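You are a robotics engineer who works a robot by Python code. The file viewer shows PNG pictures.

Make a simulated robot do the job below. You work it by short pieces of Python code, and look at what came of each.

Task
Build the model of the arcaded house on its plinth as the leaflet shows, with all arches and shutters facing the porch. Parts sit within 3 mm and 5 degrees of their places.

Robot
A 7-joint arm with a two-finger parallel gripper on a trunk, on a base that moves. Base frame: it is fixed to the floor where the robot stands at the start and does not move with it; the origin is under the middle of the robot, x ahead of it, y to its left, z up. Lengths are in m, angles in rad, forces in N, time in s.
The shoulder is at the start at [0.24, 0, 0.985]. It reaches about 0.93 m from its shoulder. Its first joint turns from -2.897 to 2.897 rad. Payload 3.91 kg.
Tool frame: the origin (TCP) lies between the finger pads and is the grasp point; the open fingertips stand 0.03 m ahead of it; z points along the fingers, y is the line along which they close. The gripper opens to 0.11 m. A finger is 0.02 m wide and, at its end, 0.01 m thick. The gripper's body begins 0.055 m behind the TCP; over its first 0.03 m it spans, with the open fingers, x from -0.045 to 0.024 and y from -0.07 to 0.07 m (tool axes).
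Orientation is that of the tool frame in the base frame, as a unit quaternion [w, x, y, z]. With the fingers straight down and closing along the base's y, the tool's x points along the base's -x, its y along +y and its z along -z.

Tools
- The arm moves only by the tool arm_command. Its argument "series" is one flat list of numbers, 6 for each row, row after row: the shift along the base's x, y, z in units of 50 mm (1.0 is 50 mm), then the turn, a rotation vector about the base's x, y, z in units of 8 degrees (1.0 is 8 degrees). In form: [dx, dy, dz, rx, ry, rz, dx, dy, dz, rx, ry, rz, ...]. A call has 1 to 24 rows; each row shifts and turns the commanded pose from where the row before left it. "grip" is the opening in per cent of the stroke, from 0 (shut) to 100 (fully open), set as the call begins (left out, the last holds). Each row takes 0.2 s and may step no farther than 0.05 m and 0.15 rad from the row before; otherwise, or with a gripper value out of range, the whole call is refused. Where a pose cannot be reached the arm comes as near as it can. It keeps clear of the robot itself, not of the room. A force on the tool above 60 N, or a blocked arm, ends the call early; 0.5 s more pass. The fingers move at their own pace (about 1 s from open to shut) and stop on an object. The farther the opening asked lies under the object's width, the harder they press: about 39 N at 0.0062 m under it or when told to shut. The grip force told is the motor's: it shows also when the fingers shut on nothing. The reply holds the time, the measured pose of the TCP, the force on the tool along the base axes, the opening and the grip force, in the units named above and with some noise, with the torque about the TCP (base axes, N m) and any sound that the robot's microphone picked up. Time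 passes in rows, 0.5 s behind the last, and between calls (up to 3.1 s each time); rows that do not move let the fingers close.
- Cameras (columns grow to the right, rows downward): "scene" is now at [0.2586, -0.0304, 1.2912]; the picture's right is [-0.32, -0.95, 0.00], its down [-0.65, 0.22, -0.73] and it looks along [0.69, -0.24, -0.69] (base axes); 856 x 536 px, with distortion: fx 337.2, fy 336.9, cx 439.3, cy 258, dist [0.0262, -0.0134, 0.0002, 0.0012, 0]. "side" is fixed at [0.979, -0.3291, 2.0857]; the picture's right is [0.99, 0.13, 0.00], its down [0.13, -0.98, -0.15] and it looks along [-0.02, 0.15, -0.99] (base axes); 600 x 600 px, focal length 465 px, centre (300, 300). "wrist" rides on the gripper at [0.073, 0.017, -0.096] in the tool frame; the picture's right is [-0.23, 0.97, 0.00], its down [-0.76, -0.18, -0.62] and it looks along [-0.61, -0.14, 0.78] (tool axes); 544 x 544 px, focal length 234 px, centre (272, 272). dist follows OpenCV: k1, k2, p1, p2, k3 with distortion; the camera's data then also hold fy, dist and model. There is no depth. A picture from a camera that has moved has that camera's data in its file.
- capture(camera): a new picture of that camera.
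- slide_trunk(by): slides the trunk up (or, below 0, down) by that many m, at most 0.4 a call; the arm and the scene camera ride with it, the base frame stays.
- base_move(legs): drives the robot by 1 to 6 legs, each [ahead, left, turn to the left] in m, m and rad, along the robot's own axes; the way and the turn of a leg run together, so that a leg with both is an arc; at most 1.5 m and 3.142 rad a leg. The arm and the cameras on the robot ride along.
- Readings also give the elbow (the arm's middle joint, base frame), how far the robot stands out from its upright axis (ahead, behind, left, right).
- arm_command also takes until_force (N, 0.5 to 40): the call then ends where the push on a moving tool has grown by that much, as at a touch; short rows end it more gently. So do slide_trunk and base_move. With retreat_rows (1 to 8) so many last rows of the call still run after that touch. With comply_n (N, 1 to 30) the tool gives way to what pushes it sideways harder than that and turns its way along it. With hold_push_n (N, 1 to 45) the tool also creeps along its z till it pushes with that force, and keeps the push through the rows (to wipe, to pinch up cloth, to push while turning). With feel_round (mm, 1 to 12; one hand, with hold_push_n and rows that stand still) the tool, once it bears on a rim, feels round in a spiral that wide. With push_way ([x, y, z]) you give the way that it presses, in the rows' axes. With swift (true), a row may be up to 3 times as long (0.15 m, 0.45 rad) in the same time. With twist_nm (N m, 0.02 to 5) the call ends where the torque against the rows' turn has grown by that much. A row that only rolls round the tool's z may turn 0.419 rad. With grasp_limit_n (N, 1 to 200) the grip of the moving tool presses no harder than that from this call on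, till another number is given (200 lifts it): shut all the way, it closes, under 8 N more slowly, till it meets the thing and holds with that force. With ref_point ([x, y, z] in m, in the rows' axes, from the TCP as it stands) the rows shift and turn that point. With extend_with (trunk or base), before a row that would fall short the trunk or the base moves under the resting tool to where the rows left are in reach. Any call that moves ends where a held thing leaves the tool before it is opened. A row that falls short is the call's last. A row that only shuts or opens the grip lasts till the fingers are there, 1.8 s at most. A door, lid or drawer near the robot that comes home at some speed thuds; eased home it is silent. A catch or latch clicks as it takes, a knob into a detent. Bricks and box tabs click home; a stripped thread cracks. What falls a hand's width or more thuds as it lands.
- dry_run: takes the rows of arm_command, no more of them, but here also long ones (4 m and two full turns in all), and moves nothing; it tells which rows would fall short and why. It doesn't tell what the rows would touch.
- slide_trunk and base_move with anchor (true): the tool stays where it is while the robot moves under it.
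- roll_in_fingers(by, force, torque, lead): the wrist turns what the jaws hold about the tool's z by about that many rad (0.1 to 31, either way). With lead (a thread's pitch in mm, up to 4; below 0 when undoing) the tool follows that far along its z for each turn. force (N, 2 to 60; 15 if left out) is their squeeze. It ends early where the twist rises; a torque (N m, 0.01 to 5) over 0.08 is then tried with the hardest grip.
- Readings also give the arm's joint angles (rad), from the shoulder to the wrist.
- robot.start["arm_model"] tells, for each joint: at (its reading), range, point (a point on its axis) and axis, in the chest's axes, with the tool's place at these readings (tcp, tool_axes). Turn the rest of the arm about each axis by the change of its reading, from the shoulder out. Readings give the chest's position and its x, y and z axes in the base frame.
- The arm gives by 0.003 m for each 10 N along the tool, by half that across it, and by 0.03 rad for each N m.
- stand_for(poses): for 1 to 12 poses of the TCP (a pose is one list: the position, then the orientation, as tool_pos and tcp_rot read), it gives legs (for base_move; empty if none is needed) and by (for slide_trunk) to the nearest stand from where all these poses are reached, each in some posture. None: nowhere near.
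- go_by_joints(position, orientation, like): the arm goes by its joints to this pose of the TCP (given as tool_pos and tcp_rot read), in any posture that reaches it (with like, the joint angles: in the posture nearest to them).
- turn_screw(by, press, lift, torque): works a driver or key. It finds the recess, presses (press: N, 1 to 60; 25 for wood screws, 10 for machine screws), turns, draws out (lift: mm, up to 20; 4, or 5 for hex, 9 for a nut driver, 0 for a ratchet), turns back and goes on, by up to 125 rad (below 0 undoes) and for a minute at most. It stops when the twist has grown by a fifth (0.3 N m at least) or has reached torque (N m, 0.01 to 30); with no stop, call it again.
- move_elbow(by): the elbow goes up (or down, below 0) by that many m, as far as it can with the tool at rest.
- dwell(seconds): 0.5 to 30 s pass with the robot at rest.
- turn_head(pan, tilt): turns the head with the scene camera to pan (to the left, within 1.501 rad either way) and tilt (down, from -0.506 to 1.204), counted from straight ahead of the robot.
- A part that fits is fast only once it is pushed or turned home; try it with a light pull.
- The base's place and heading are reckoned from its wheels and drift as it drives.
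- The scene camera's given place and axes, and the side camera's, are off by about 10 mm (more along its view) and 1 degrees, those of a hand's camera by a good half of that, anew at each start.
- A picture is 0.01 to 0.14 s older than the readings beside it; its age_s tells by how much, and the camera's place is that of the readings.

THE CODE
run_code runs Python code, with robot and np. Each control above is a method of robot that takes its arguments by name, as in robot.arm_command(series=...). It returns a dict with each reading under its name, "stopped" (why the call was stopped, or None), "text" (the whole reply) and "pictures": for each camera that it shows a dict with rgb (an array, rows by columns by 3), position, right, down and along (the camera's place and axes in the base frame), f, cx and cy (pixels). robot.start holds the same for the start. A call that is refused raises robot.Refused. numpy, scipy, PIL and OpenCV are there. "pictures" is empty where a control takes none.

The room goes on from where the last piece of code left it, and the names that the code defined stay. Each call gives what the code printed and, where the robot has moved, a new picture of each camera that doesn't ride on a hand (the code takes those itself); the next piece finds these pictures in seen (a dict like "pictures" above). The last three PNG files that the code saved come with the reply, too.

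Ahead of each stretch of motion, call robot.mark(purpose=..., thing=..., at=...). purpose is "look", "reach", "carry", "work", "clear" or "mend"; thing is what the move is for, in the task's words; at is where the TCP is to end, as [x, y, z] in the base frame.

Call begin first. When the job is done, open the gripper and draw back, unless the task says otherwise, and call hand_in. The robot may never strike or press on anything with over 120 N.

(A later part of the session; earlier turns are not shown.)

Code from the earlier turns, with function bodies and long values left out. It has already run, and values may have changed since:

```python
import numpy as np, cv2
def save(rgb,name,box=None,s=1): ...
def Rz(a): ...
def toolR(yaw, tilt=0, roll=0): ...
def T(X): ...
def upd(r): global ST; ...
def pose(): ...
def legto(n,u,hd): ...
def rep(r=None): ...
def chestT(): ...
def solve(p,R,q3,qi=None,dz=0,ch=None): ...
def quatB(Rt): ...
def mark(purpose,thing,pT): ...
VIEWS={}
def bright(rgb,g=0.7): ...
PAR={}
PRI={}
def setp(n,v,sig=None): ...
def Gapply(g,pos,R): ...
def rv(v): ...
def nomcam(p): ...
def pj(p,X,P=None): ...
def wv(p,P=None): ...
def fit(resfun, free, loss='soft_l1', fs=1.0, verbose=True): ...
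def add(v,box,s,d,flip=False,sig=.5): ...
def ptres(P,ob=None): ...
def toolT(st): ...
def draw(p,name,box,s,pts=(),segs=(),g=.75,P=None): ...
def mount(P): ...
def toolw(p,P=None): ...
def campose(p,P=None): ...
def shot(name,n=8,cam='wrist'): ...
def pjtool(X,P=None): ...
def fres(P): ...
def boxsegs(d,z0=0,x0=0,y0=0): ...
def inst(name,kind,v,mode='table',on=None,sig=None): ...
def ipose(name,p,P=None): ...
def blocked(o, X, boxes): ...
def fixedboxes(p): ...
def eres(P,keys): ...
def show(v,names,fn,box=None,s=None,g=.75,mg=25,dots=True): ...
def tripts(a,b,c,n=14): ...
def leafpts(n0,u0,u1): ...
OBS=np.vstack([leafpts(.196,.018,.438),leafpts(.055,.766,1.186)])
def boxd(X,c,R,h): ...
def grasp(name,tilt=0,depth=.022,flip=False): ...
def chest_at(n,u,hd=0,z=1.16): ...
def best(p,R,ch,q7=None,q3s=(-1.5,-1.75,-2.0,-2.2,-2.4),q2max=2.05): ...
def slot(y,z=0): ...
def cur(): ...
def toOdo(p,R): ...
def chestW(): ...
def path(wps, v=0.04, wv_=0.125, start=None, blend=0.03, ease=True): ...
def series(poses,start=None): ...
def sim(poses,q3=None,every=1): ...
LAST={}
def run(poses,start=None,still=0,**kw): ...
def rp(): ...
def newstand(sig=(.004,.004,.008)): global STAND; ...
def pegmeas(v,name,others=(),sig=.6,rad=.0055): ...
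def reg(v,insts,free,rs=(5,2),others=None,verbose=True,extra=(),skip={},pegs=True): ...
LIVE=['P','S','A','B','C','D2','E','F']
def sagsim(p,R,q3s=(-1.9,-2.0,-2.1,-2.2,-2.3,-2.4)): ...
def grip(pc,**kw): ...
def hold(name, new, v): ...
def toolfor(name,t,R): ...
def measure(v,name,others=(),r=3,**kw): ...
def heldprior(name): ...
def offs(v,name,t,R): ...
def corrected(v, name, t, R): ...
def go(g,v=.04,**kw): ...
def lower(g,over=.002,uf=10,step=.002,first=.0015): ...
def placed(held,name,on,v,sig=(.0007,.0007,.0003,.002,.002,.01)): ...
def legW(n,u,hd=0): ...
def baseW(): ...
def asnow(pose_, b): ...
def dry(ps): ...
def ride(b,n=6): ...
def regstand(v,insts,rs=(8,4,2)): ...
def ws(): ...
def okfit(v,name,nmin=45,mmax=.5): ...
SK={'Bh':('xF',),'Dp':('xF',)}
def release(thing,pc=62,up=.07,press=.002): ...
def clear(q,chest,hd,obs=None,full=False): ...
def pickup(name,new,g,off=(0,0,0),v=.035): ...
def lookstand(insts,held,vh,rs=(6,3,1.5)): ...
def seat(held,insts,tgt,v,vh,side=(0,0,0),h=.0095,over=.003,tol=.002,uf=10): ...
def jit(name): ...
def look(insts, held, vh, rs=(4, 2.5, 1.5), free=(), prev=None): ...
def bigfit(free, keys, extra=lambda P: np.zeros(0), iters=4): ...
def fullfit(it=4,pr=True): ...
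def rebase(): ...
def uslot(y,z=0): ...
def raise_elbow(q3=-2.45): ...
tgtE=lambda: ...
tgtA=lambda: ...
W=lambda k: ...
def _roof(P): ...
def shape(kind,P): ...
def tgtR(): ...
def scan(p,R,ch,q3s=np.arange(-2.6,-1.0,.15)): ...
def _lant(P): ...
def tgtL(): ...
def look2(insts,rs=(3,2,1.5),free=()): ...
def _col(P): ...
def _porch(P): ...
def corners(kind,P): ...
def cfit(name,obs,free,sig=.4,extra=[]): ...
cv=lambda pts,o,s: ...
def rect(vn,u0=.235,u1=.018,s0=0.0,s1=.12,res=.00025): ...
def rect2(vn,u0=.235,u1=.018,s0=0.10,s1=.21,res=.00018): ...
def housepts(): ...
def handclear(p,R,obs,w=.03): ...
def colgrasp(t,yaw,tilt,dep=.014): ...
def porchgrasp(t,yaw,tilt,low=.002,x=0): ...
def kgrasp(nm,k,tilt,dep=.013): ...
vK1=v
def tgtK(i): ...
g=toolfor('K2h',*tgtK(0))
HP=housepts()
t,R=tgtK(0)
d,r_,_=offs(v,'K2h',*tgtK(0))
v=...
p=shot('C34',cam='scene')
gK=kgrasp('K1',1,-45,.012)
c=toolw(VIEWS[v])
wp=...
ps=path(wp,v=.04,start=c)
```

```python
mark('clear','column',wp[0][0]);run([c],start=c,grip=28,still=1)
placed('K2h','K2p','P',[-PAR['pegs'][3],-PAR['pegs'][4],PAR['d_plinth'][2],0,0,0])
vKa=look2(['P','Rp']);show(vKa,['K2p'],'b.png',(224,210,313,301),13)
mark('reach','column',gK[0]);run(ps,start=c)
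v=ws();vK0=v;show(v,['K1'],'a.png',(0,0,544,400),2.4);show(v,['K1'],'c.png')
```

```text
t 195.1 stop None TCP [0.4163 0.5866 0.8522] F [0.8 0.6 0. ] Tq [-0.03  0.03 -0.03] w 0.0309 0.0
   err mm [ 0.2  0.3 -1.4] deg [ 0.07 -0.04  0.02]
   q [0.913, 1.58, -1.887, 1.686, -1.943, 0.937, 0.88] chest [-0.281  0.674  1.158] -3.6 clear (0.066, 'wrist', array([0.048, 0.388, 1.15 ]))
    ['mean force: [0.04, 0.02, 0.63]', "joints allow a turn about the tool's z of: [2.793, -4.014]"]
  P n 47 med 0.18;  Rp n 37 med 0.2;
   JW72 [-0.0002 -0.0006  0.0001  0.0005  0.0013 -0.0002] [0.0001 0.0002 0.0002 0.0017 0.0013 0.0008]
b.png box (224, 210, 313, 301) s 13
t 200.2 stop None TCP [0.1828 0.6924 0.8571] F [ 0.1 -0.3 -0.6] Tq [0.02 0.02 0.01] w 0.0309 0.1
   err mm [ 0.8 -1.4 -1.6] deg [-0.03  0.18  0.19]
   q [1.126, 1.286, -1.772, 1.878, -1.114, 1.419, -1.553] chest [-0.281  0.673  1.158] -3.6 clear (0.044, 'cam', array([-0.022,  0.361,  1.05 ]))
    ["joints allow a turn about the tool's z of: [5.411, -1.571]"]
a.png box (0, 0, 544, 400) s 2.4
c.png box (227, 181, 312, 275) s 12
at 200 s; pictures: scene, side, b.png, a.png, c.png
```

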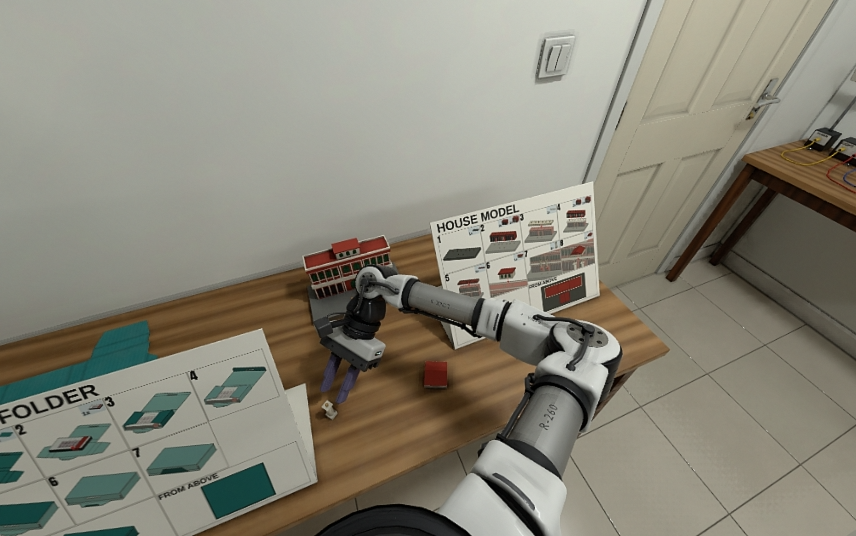

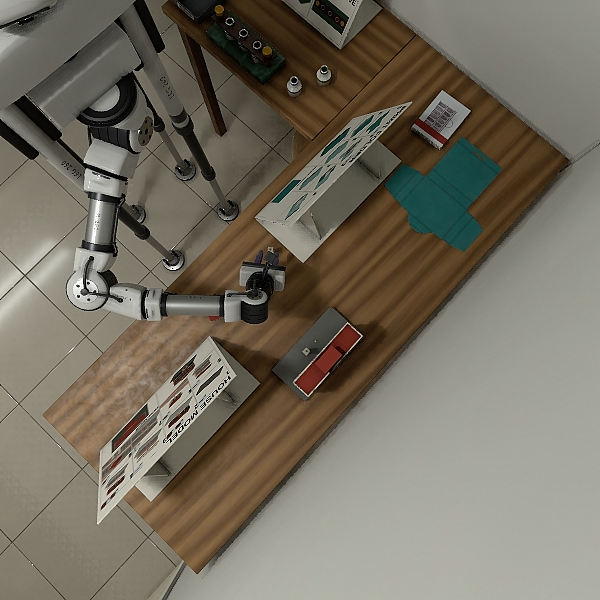

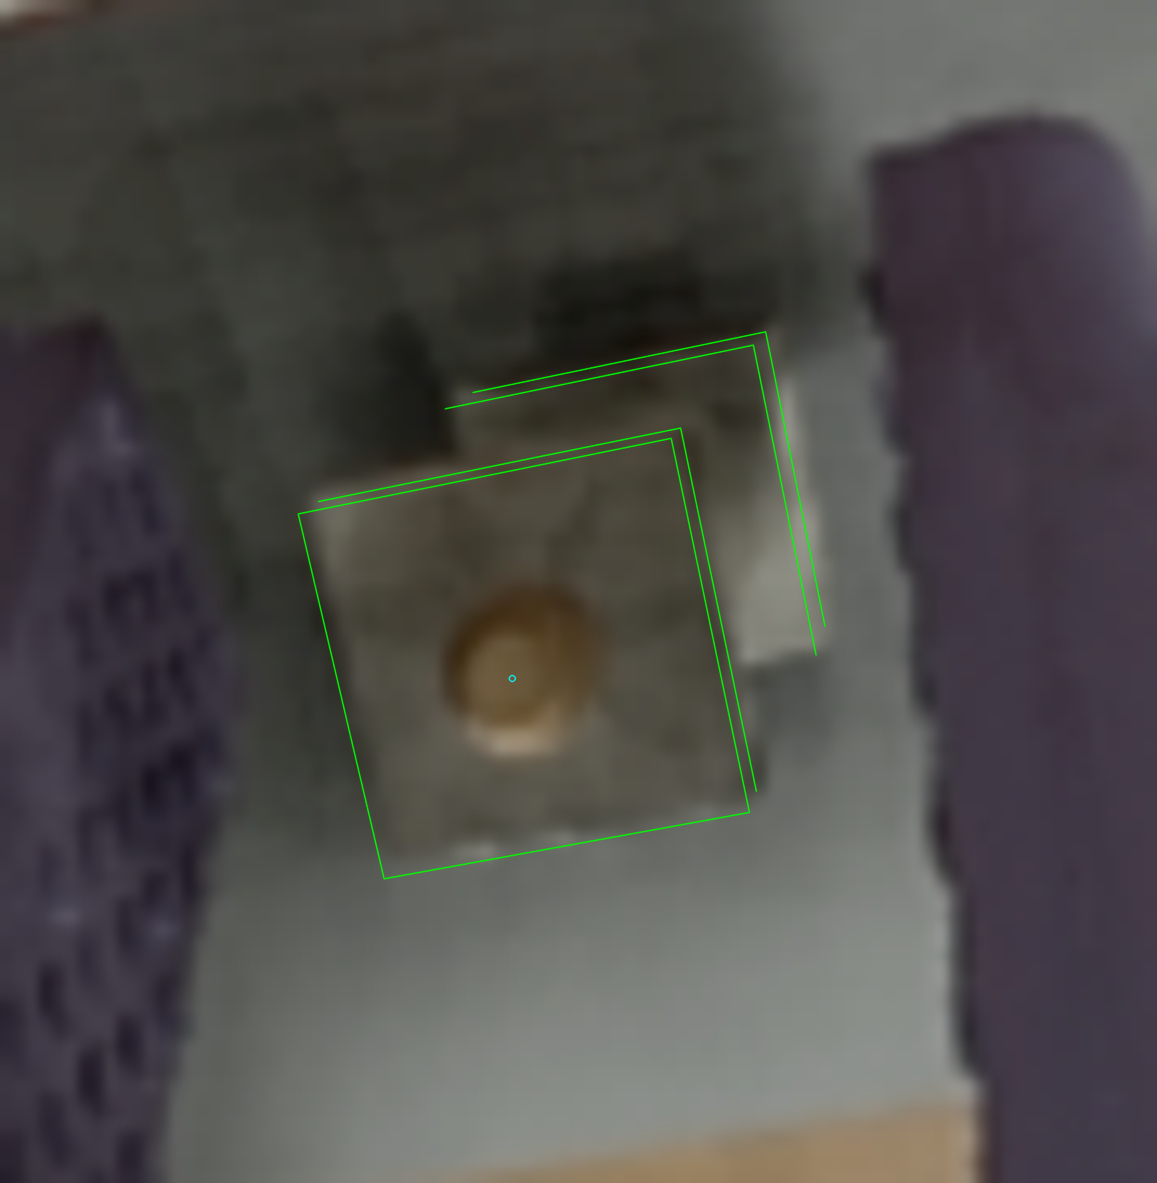

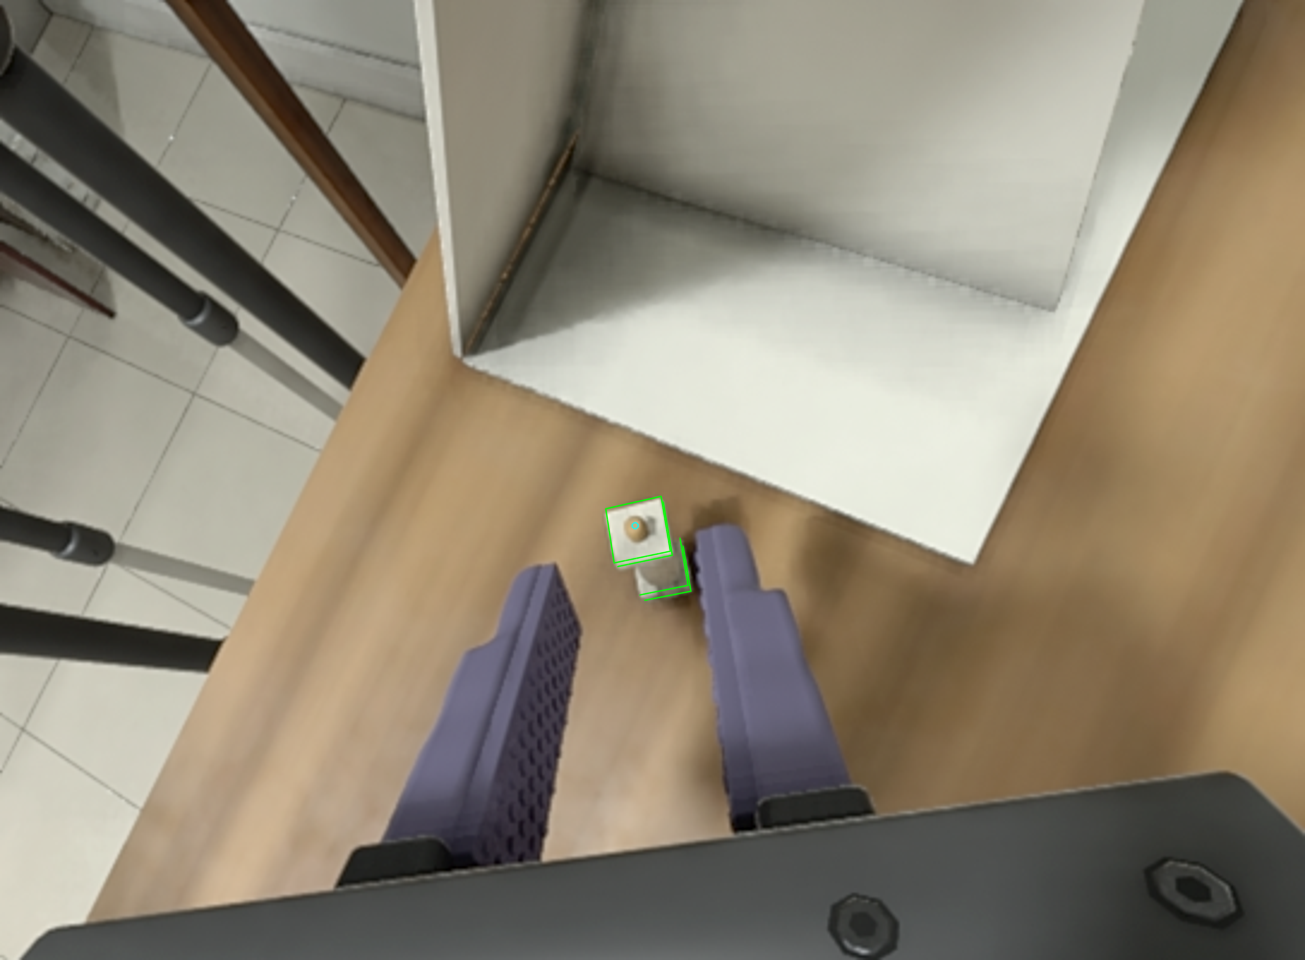

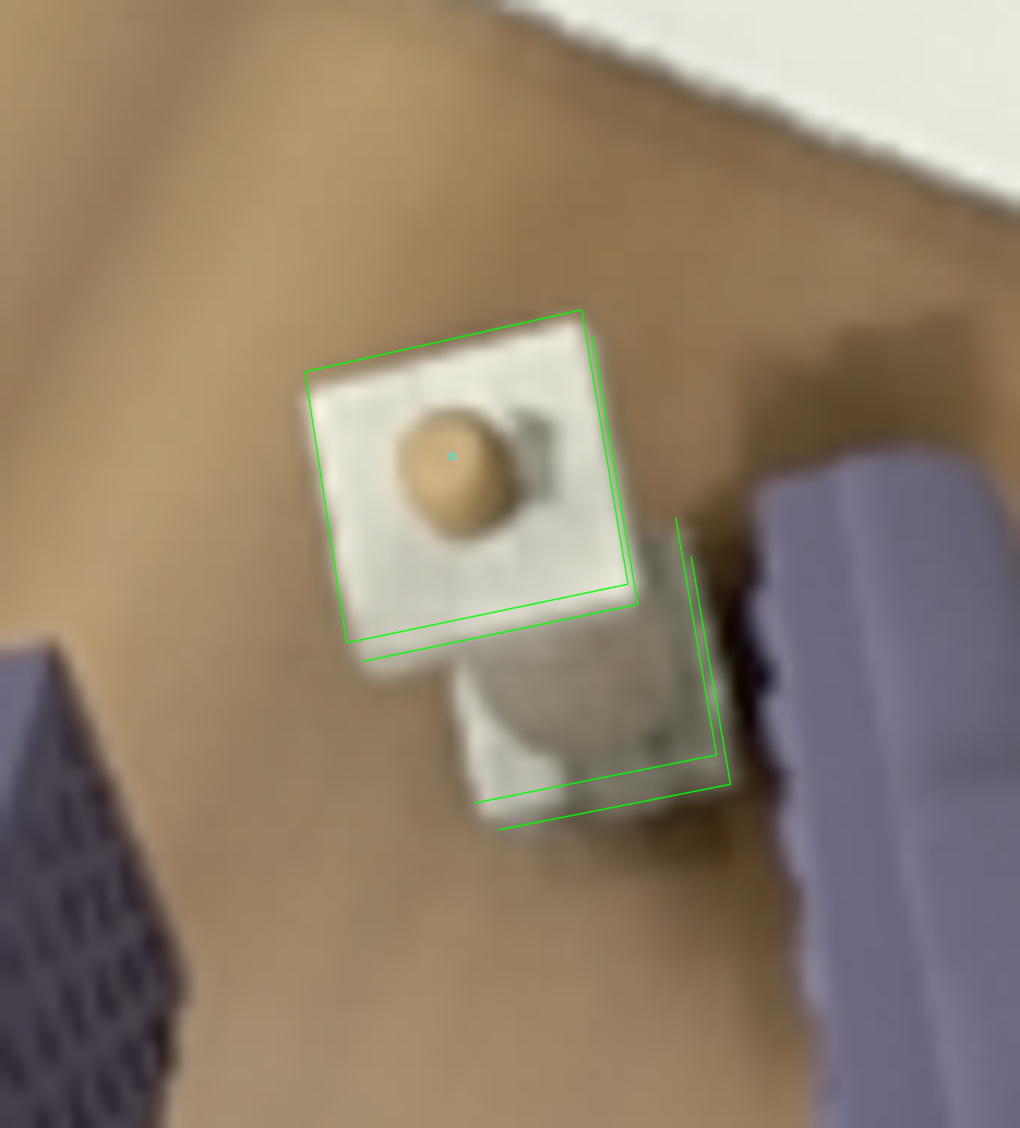

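```python
PRI.pop('oK1',None)
cfit('K1',{v:cv([(303,398),(581,316),(368,680),(637,597),(483,820)],(227,181),12)},['oK1'])
SK['K1']=SK['K1h']=()
reg(v,['K1'],['oK1'],others=[],rs=(1.2,1.),skip=SK);print(np.degrees(PAR['oK1'][2]));show(v,['K1'],'c.png')
gK=kgrasp('K1',1,-45,.012);print(gK[0],handclear(*gK,OBS));mark('reach','column',gK[0])
rebase();go(gK,v=.018)
v=ws();vK1=v;show(v,['K1'],'a.png',(0,0,544,400),2.4);show(v,['K1'],'b.png',(224,210,313,301),13)
```

```text
res [-0.2 -1.  -0.4  0.  -0.1 -0.6  0.3  1.   1.6  1.6]
oK1 [0.1607 0.724  0.639 ] [0.0002 0.0002 0.0158]
  K1 n 35 med 0.1;
   oK1 [0.161  0.7239 0.6434] [0.0001 0.0001 0.0281]
36.86660233145033
c.png box (227, 182, 313, 276) s 12
[0.1686 0.7137 0.834 ] {'body': 0.087, 'bump': 0.108, 'cam': 0.028, 'neck': 0.098, 'f+': 0.076, 'f-': 0.063, 'g+': 0.079, 'g-': 0.072}
t 201.3 stop None TCP [0.168  0.7149 0.8335] F [0.2 0.  0. ] Tq [ 0.01 -0.04  0.01] w 0.0309 0.1
   err mm [-0.6  1.2 -0.5] deg [-0.02  0.16  0.07]
   q [1.103, 1.251, -1.822, 1.895, -1.162, 1.379, -1.552] chest [-0.281  0.673  1.158] -3.6 clear (0.027, 'cam', array([-0.017,  0.369,  1.036]))
    ["joints allow a turn about the tool's z of: [5.236, -1.571]"]
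a.png box (0, 0, 544, 400) s 2.4
b.png box (224, 210, 313, 301) s 13
at 201 s; pictures: scene, side, c.png, a.png, b.png
```

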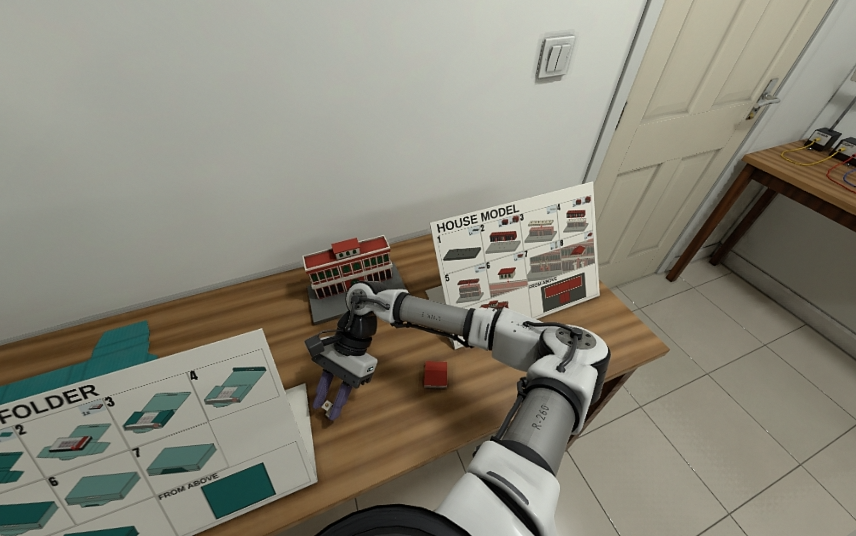

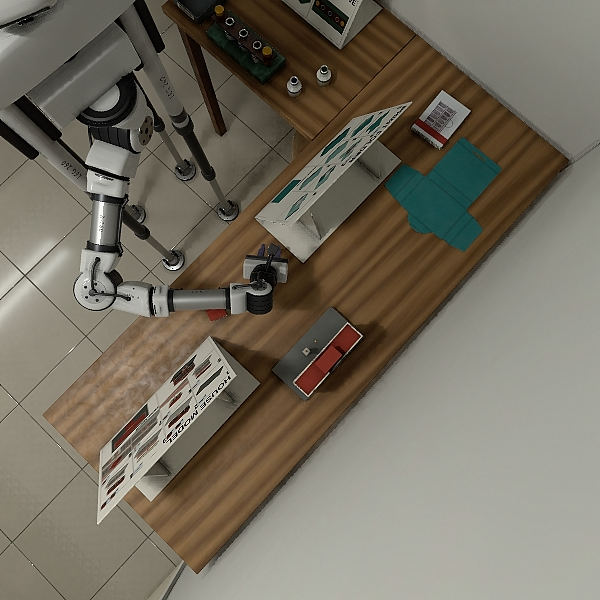

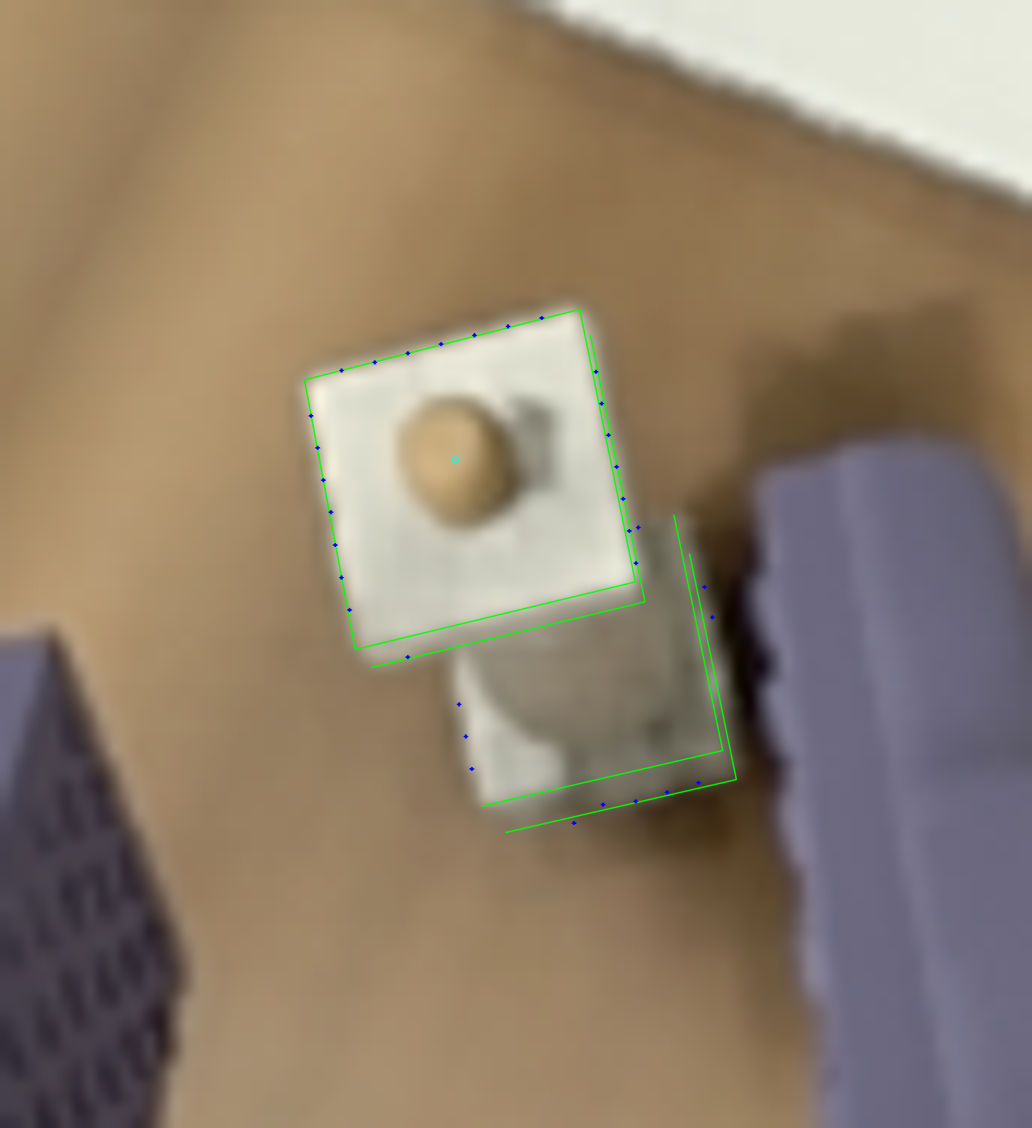

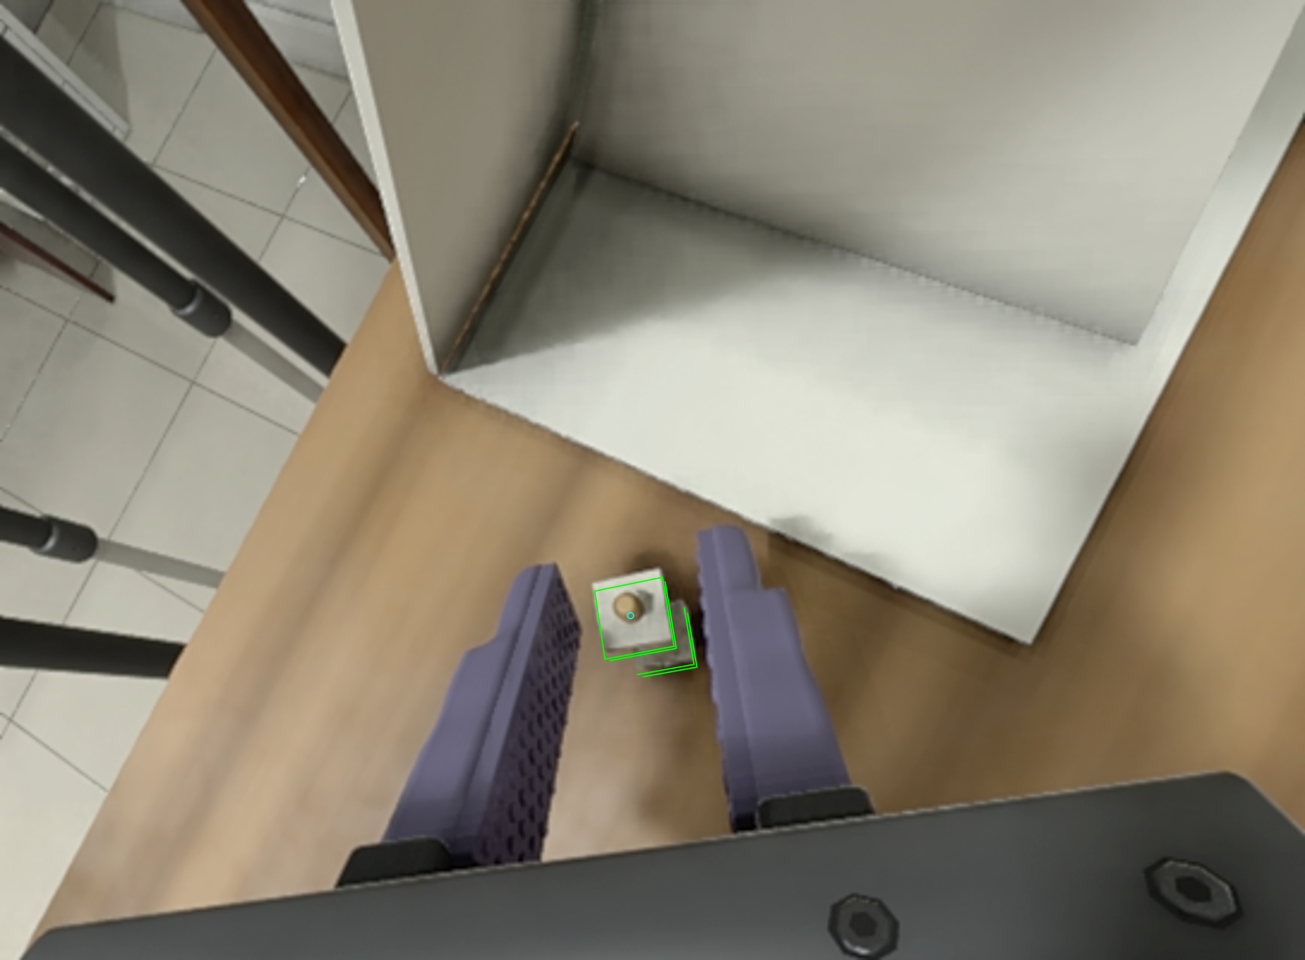

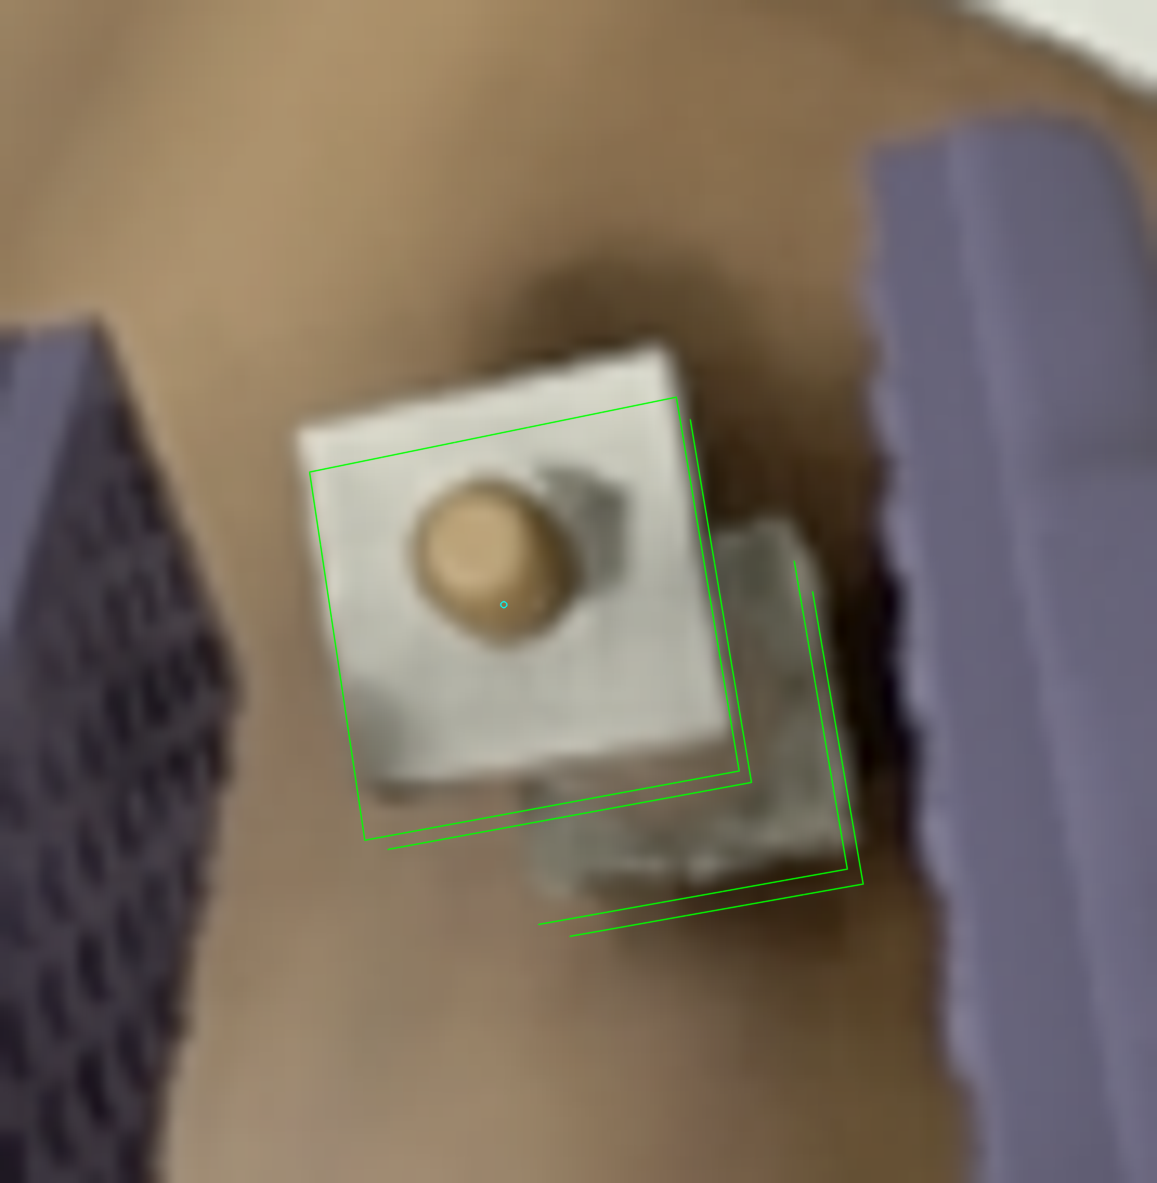

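```python
cfit('K1',{v:cv([(295,428),(668,343),(738,730)],(224,210),13)},['J'+v,'J'+vK0,'oK1'],extra=[(vK0,'K1')])
reg(v,['K1'],['J'+v,'J'+vK0,'oK1'],others=[],rs=(1.2,1.),skip=SK,extra=[(vK0,'K1')]);show(v,['K1'],'a.png',(224,210,313,301),13)
tt,Rt=toolw(VIEWS[v]);t,R=ipose('K1',None);rel=Rt.T@(t+[0,0,.0428]-tt);print('capital in tool',rel*1e3,np.degrees(PAR['oK1'][2]),np.degrees(np.arctan2(Rt[1,1],Rt[0,1])))
if abs(rel[1])<.0012:
    PAR['oK1'][2]+=np.pi/2;hold('K1','K1h',v);PRI['oK1h']=(PAR['oK1h'].copy(),np.array([.0015,.0015,.0005,.03,.015,.02]))
    grip(0);v=ws();vh=[v]
    show(v,['K1h'],'b.png',(224,210,313,301),13);save(bright(VIEWS[v]['rgb'],.65),'c.png',(224,210,313,301),13)
```

```text
res [ 0.4  0.1 -0.   0.5 -0.3 -0.5]
JW74 [ 0.0004 -0.0006 -0.0008 -0.0001 -0.0001 -0.    ] [0.0006 0.0006 0.0007 0.002  0.002  0.002 ]
JW73 [-0.0004  0.0006  0.0003  0.0003 -0.0001  0.    ] [0.0006 0.0006 0.0007 0.002  0.002  0.002 ]
oK1 [0.1605 0.7246 0.6531] [0.0006 0.0006 0.0122]
  K1 n 54 med 0.22;
   JW74 [ 0.0006 -0.0006  0.0001 -0.0003 -0.     -0.    ] [0.0006 0.0006 0.0007 0.002  0.002  0.002 ]
   JW73 [-0.0006  0.0006  0.0003  0.0003  0.      0.0001] [0.0006 0.0006 0.0007 0.002  0.002  0.002 ]
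   oK1 [0.1603 0.7246 0.6531] [0.0006 0.0006 0.0173]
a.png box (224, 210, 313, 301) s 13
capital in tool [ 0.6484 -0.4061 18.0979] 37.418838454816324 36.93491926519791
t 202.3 stop None TCP [0.1681 0.7148 0.8335] F [-0.1  1.4 -0.5] Tq [ 0.01 -0.04  0.03] w 0.014 38.9
   err mm [-0.6  1.2 -0.5] deg [-0.02  0.16  0.07]
   q [1.103, 1.251, -1.822, 1.895, -1.162, 1.379, -1.552] chest [-0.281  0.673  1.158] -3.6 clear (0.027, 'cam', array([-0.017,  0.369,  1.036]))
    ['mean force: [-0.14, 0.27, 0.37]', "joints allow a turn about the tool's z of: [5.236, -1.571]"]
b.png box (224, 210, 313, 301) s 13
at 202 s; pictures: scene, side, a.png, b.png, c.png
```

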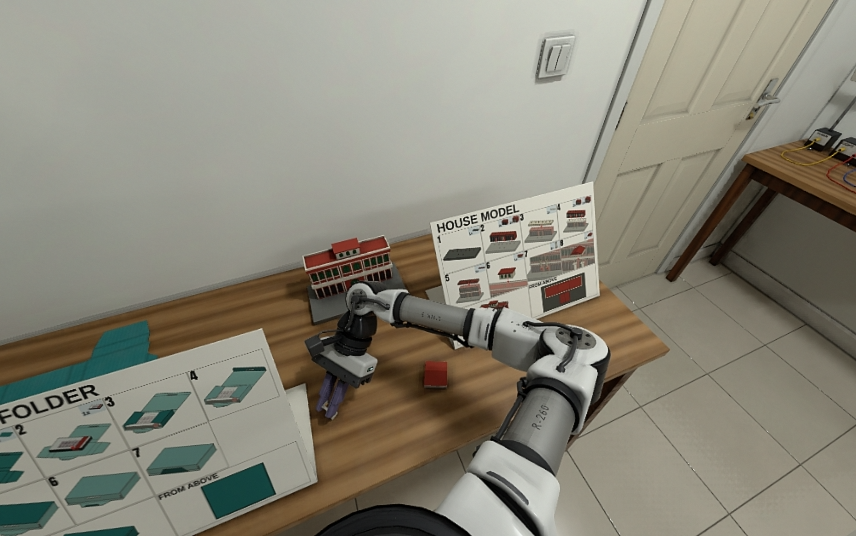

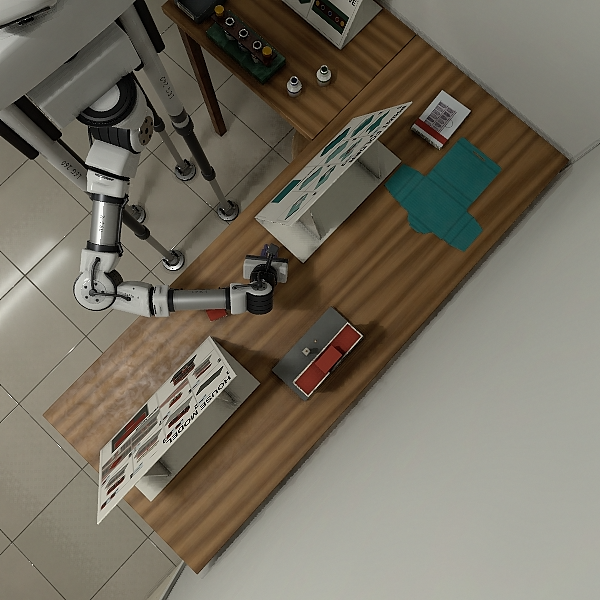

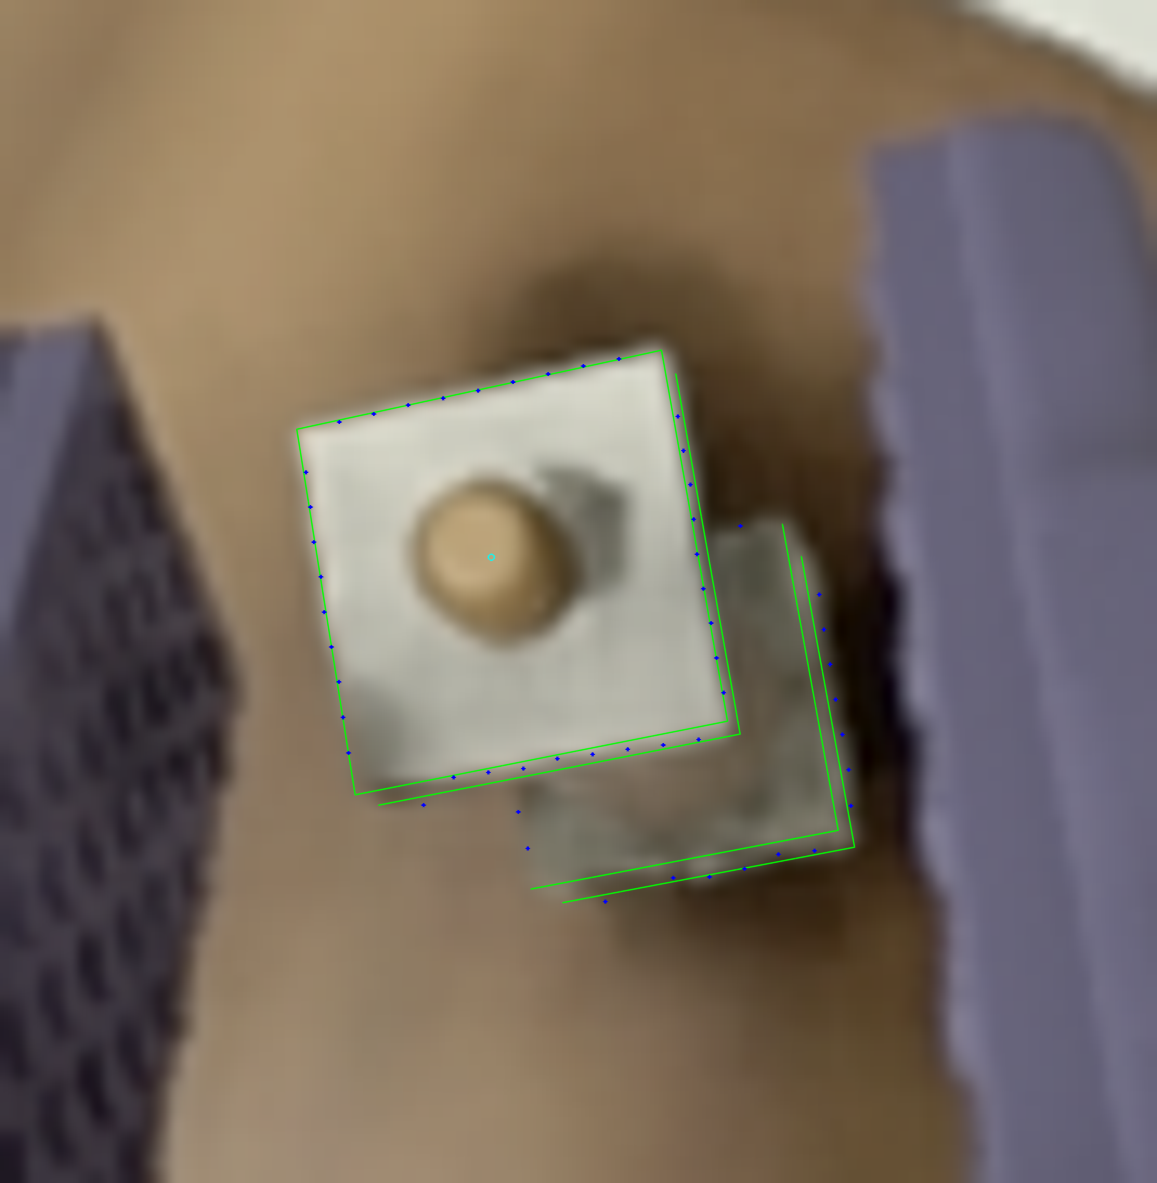

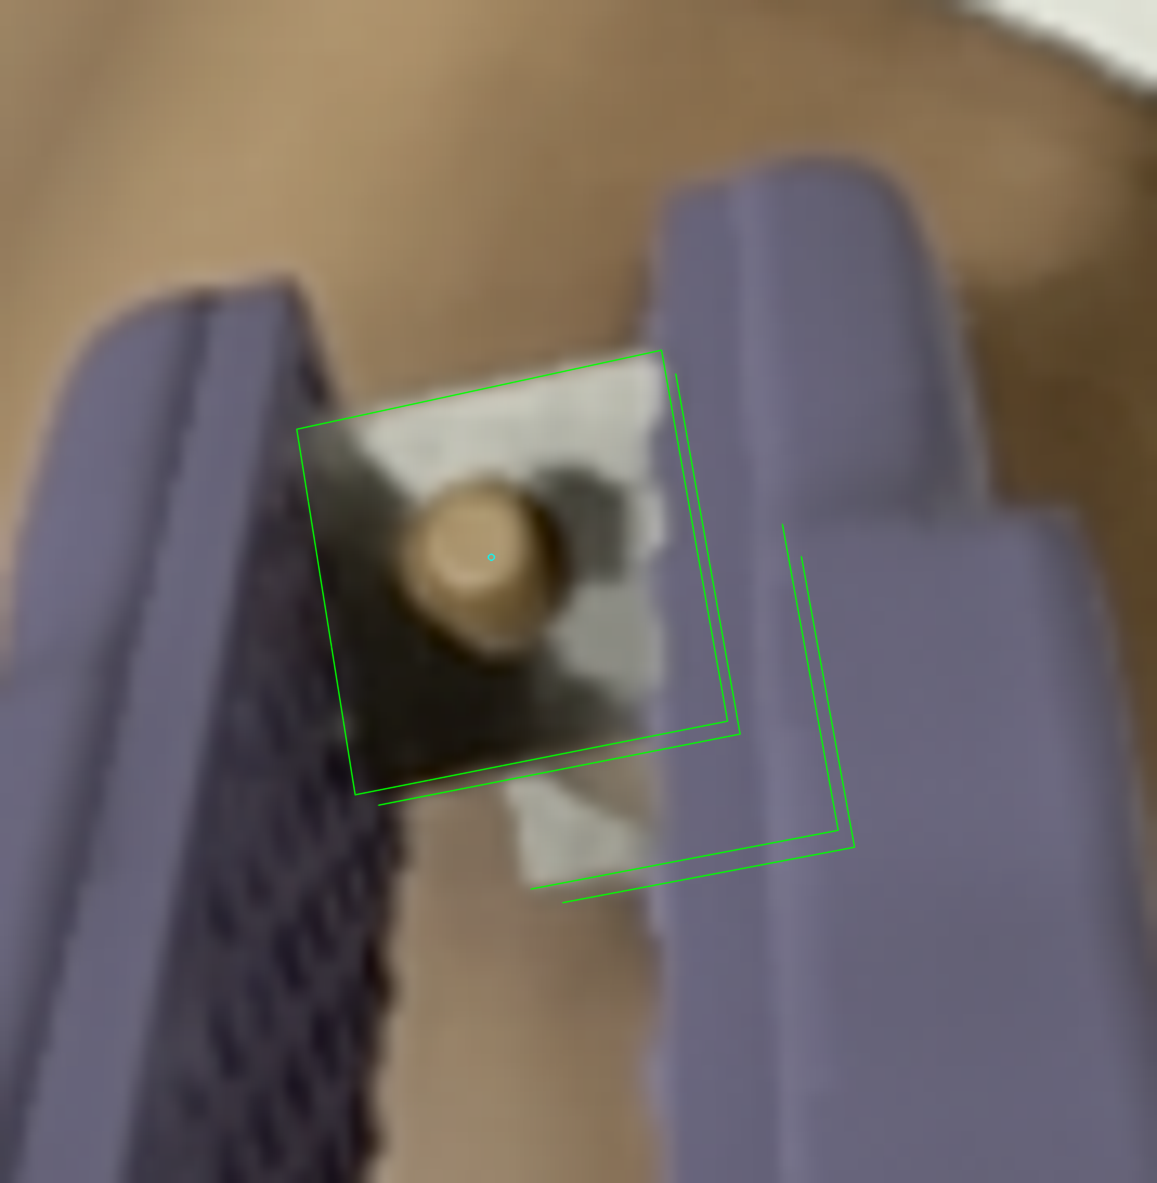

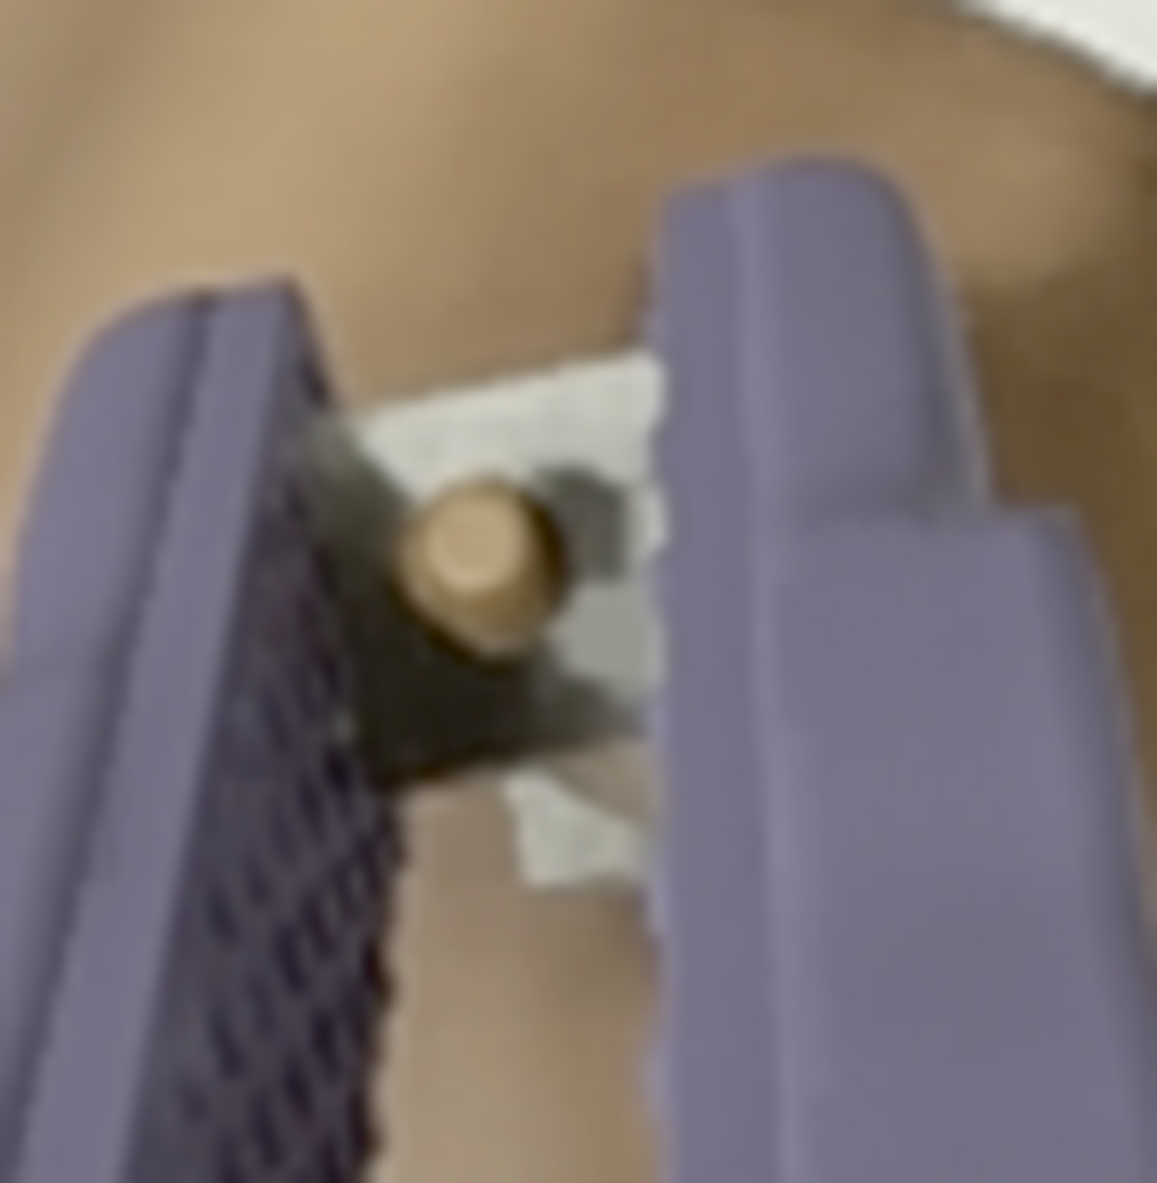

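```python
g=toolfor('K1h',*tgtK(1));print(g[0],np.degrees(np.arctan2(g[1][1,0],g[1][0,0])))
c=LAST['goal']=toolw(VIEWS[vK1])
Ry=lambda a:Rz(np.radians(a-127))@c[1]
wp=[(c[0]+[.006,-.008,.03],c[1],.025),(np.array([.235,.70,.885]),Ry(95)),(np.array([.32,.675,.895]),Ry(45)),(g[0]+[-.025,.008,.04],g[1]),(g[0]+[0,0,.02],g[1],.02)]
ps=path(wp,v=.035,wv_=.13,start=c);print(len(ps));sim(ps+[g],every=1)
HP=housepts();print([min(handclear(p,R,np.vstack([HP,OBS]),.015).values()) for p,R in ps+[g]]);print(handclear(*g,HP,.026))
print(dry(ps+[g]))
```

```text
[0.4084 0.6241 0.8493] -0.8668503584050149
22
0 [0.17  0.712 0.841] [ 1.11  1.26 -1.81  1.9  -1.15  1.39 -1.55]  (0.028, 'cam', array([-0.017,  0.367,  1.04 ]))
1 [0.176 0.708 0.859] [ 1.11  1.28 -1.78  1.9  -1.12  1.4  -1.53]  (0.03, 'cam', array([-0.018,  0.364,  1.048]))
2 [0.187 0.705 0.868] [ 1.13  1.29 -1.76  1.91 -1.12  1.36 -1.46]  (0.038, 'cam', array([-0.024,  0.36 ,  1.051]))
3 [0.201 0.704 0.873] [ 1.16  1.29 -1.75  1.92 -1.13  1.3  -1.38]  (0.046, 'cam', array([-0.032,  0.356,  1.051]))
4 [0.215 0.702 0.878] [ 1.18  1.29 -1.74  1.93 -1.14  1.23 -1.28]  (0.052, 'cam', array([-0.039,  0.352,  1.053]))
5 [0.229 0.701 0.883] [ 1.2   1.3  -1.73  1.94 -1.17  1.15 -1.18]  (0.056, 'cam', array([-0.045,  0.349,  1.054]))
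6 [0.242 0.698 0.886] [ 1.22  1.3  -1.73  1.96 -1.21  1.07 -1.07]  (0.064, 'cam', array([-0.051,  0.345,  1.057]))
7 [0.254 0.694 0.887] [ 1.24  1.31 -1.74  1.98 -1.26  0.99 -0.96]  (0.073, 'cam', array([-0.056,  0.342,  1.06 ]))
8 [0.267 0.691 0.889] [ 1.25  1.33 -1.75  2.   -1.32  0.9  -0.82]  (0.083, 'cam', array([-0.06 ,  0.339,  1.066]))
9 [0.279 0.687 0.89 ] [ 1.26  1.35 -1.77  2.02 -1.4   0.82 -0.67]  (0.085, 'body', array([-0.061,  0.337,  1.073]))
10 [0.292 0.683 0.892] [ 1.25  1.38 -1.79  2.04 -1.5   0.74 -0.48]  (0.087, 'body', array([-0.06 ,  0.335,  1.083]))
11 [0.304 0.68  0.893] [ 1.24  1.41 -1.81  2.06 -1.63  0.67 -0.26]  (0.091, 'body', array([-0.056,  0.334,  1.094]))
12 [0.316 0.676 0.894] [ 1.23  1.43 -1.82  2.07 -1.8   0.64 -0.01]  (0.093, 'body', array([-0.051,  0.335,  1.1  ]))
13 [0.327 0.67  0.894] [ 1.22  1.42 -1.81  2.08 -1.98  0.66  0.23]  (0.094, 'body', array([-0.049,  0.337,  1.095]))
14 [0.337 0.663 0.893] [ 1.22  1.38 -1.79  2.09 -2.14  0.73  0.43]  (0.096, 'body', array([-0.047,  0.34 ,  1.081]))
15 [0.348 0.656 0.893] [ 1.2   1.33 -1.77  2.09 -2.28  0.82  0.59]  (0.1, 'body', array([-0.045,  0.346,  1.065]))
16 [0.358 0.649 0.892] [ 1.18  1.28 -1.75  2.09 -2.39  0.92  0.73]  (0.105, 'wrist', array([-0.039,  0.353,  1.05 ]))
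17 [0.368 0.643 0.891] [ 1.15  1.25 -1.72  2.07 -2.49  1.02  0.85]  (0.094, 'wrist', array([-0.031,  0.361,  1.038]))
18 [0.378 0.636 0.889] [ 1.12  1.21 -1.7   2.05 -2.56  1.11  0.96]  (0.084, 'wrist', array([-0.021,  0.37 ,  1.028]))
19 [0.391 0.63  0.883] [ 1.08  1.2  -1.69  2.   -2.6   1.14  1.  ]  (0.084, 'wrist', array([-0.013,  0.377,  1.022]))
20 [0.404 0.626 0.873] [ 1.06  1.19 -1.69  1.95 -2.6   1.11  0.99]  (0.093, 'wrist', array([-0.007,  0.382,  1.02 ]))
21 [0.408 0.624 0.869] [ 1.06  1.19 -1.69  1.92 -2.6   1.1   0.99]  (0.096, 'wrist', array([-0.006,  0.384,  1.019]))
22 [0.408 0.624 0.849] [ 1.06  1.16 -1.72  1.9  -2.64  1.07  0.99]  (0.101, 'wrist', array([-0.008,  0.387,  1.009]))
[0.028, 0.03, 0.038, 0.046, 0.052, 0.056, 0.064, 0.073, 0.082, 0.085, 0.088, 0.091, 0.085, 0.08, 0.075, 0.07, 0.061, 0.05, 0.039, 0.025, 0.015, 0.013, 0.006]
{'body': 0.061, 'bump': 0.066, 'cam': 0.05, 'neck': 0.109, 'f+': 0.007, 'f-': 0.013, 'g+': 0.005, 'g-': 0.028}
every row is in reach
at 202 s; pictures: scene, side
```

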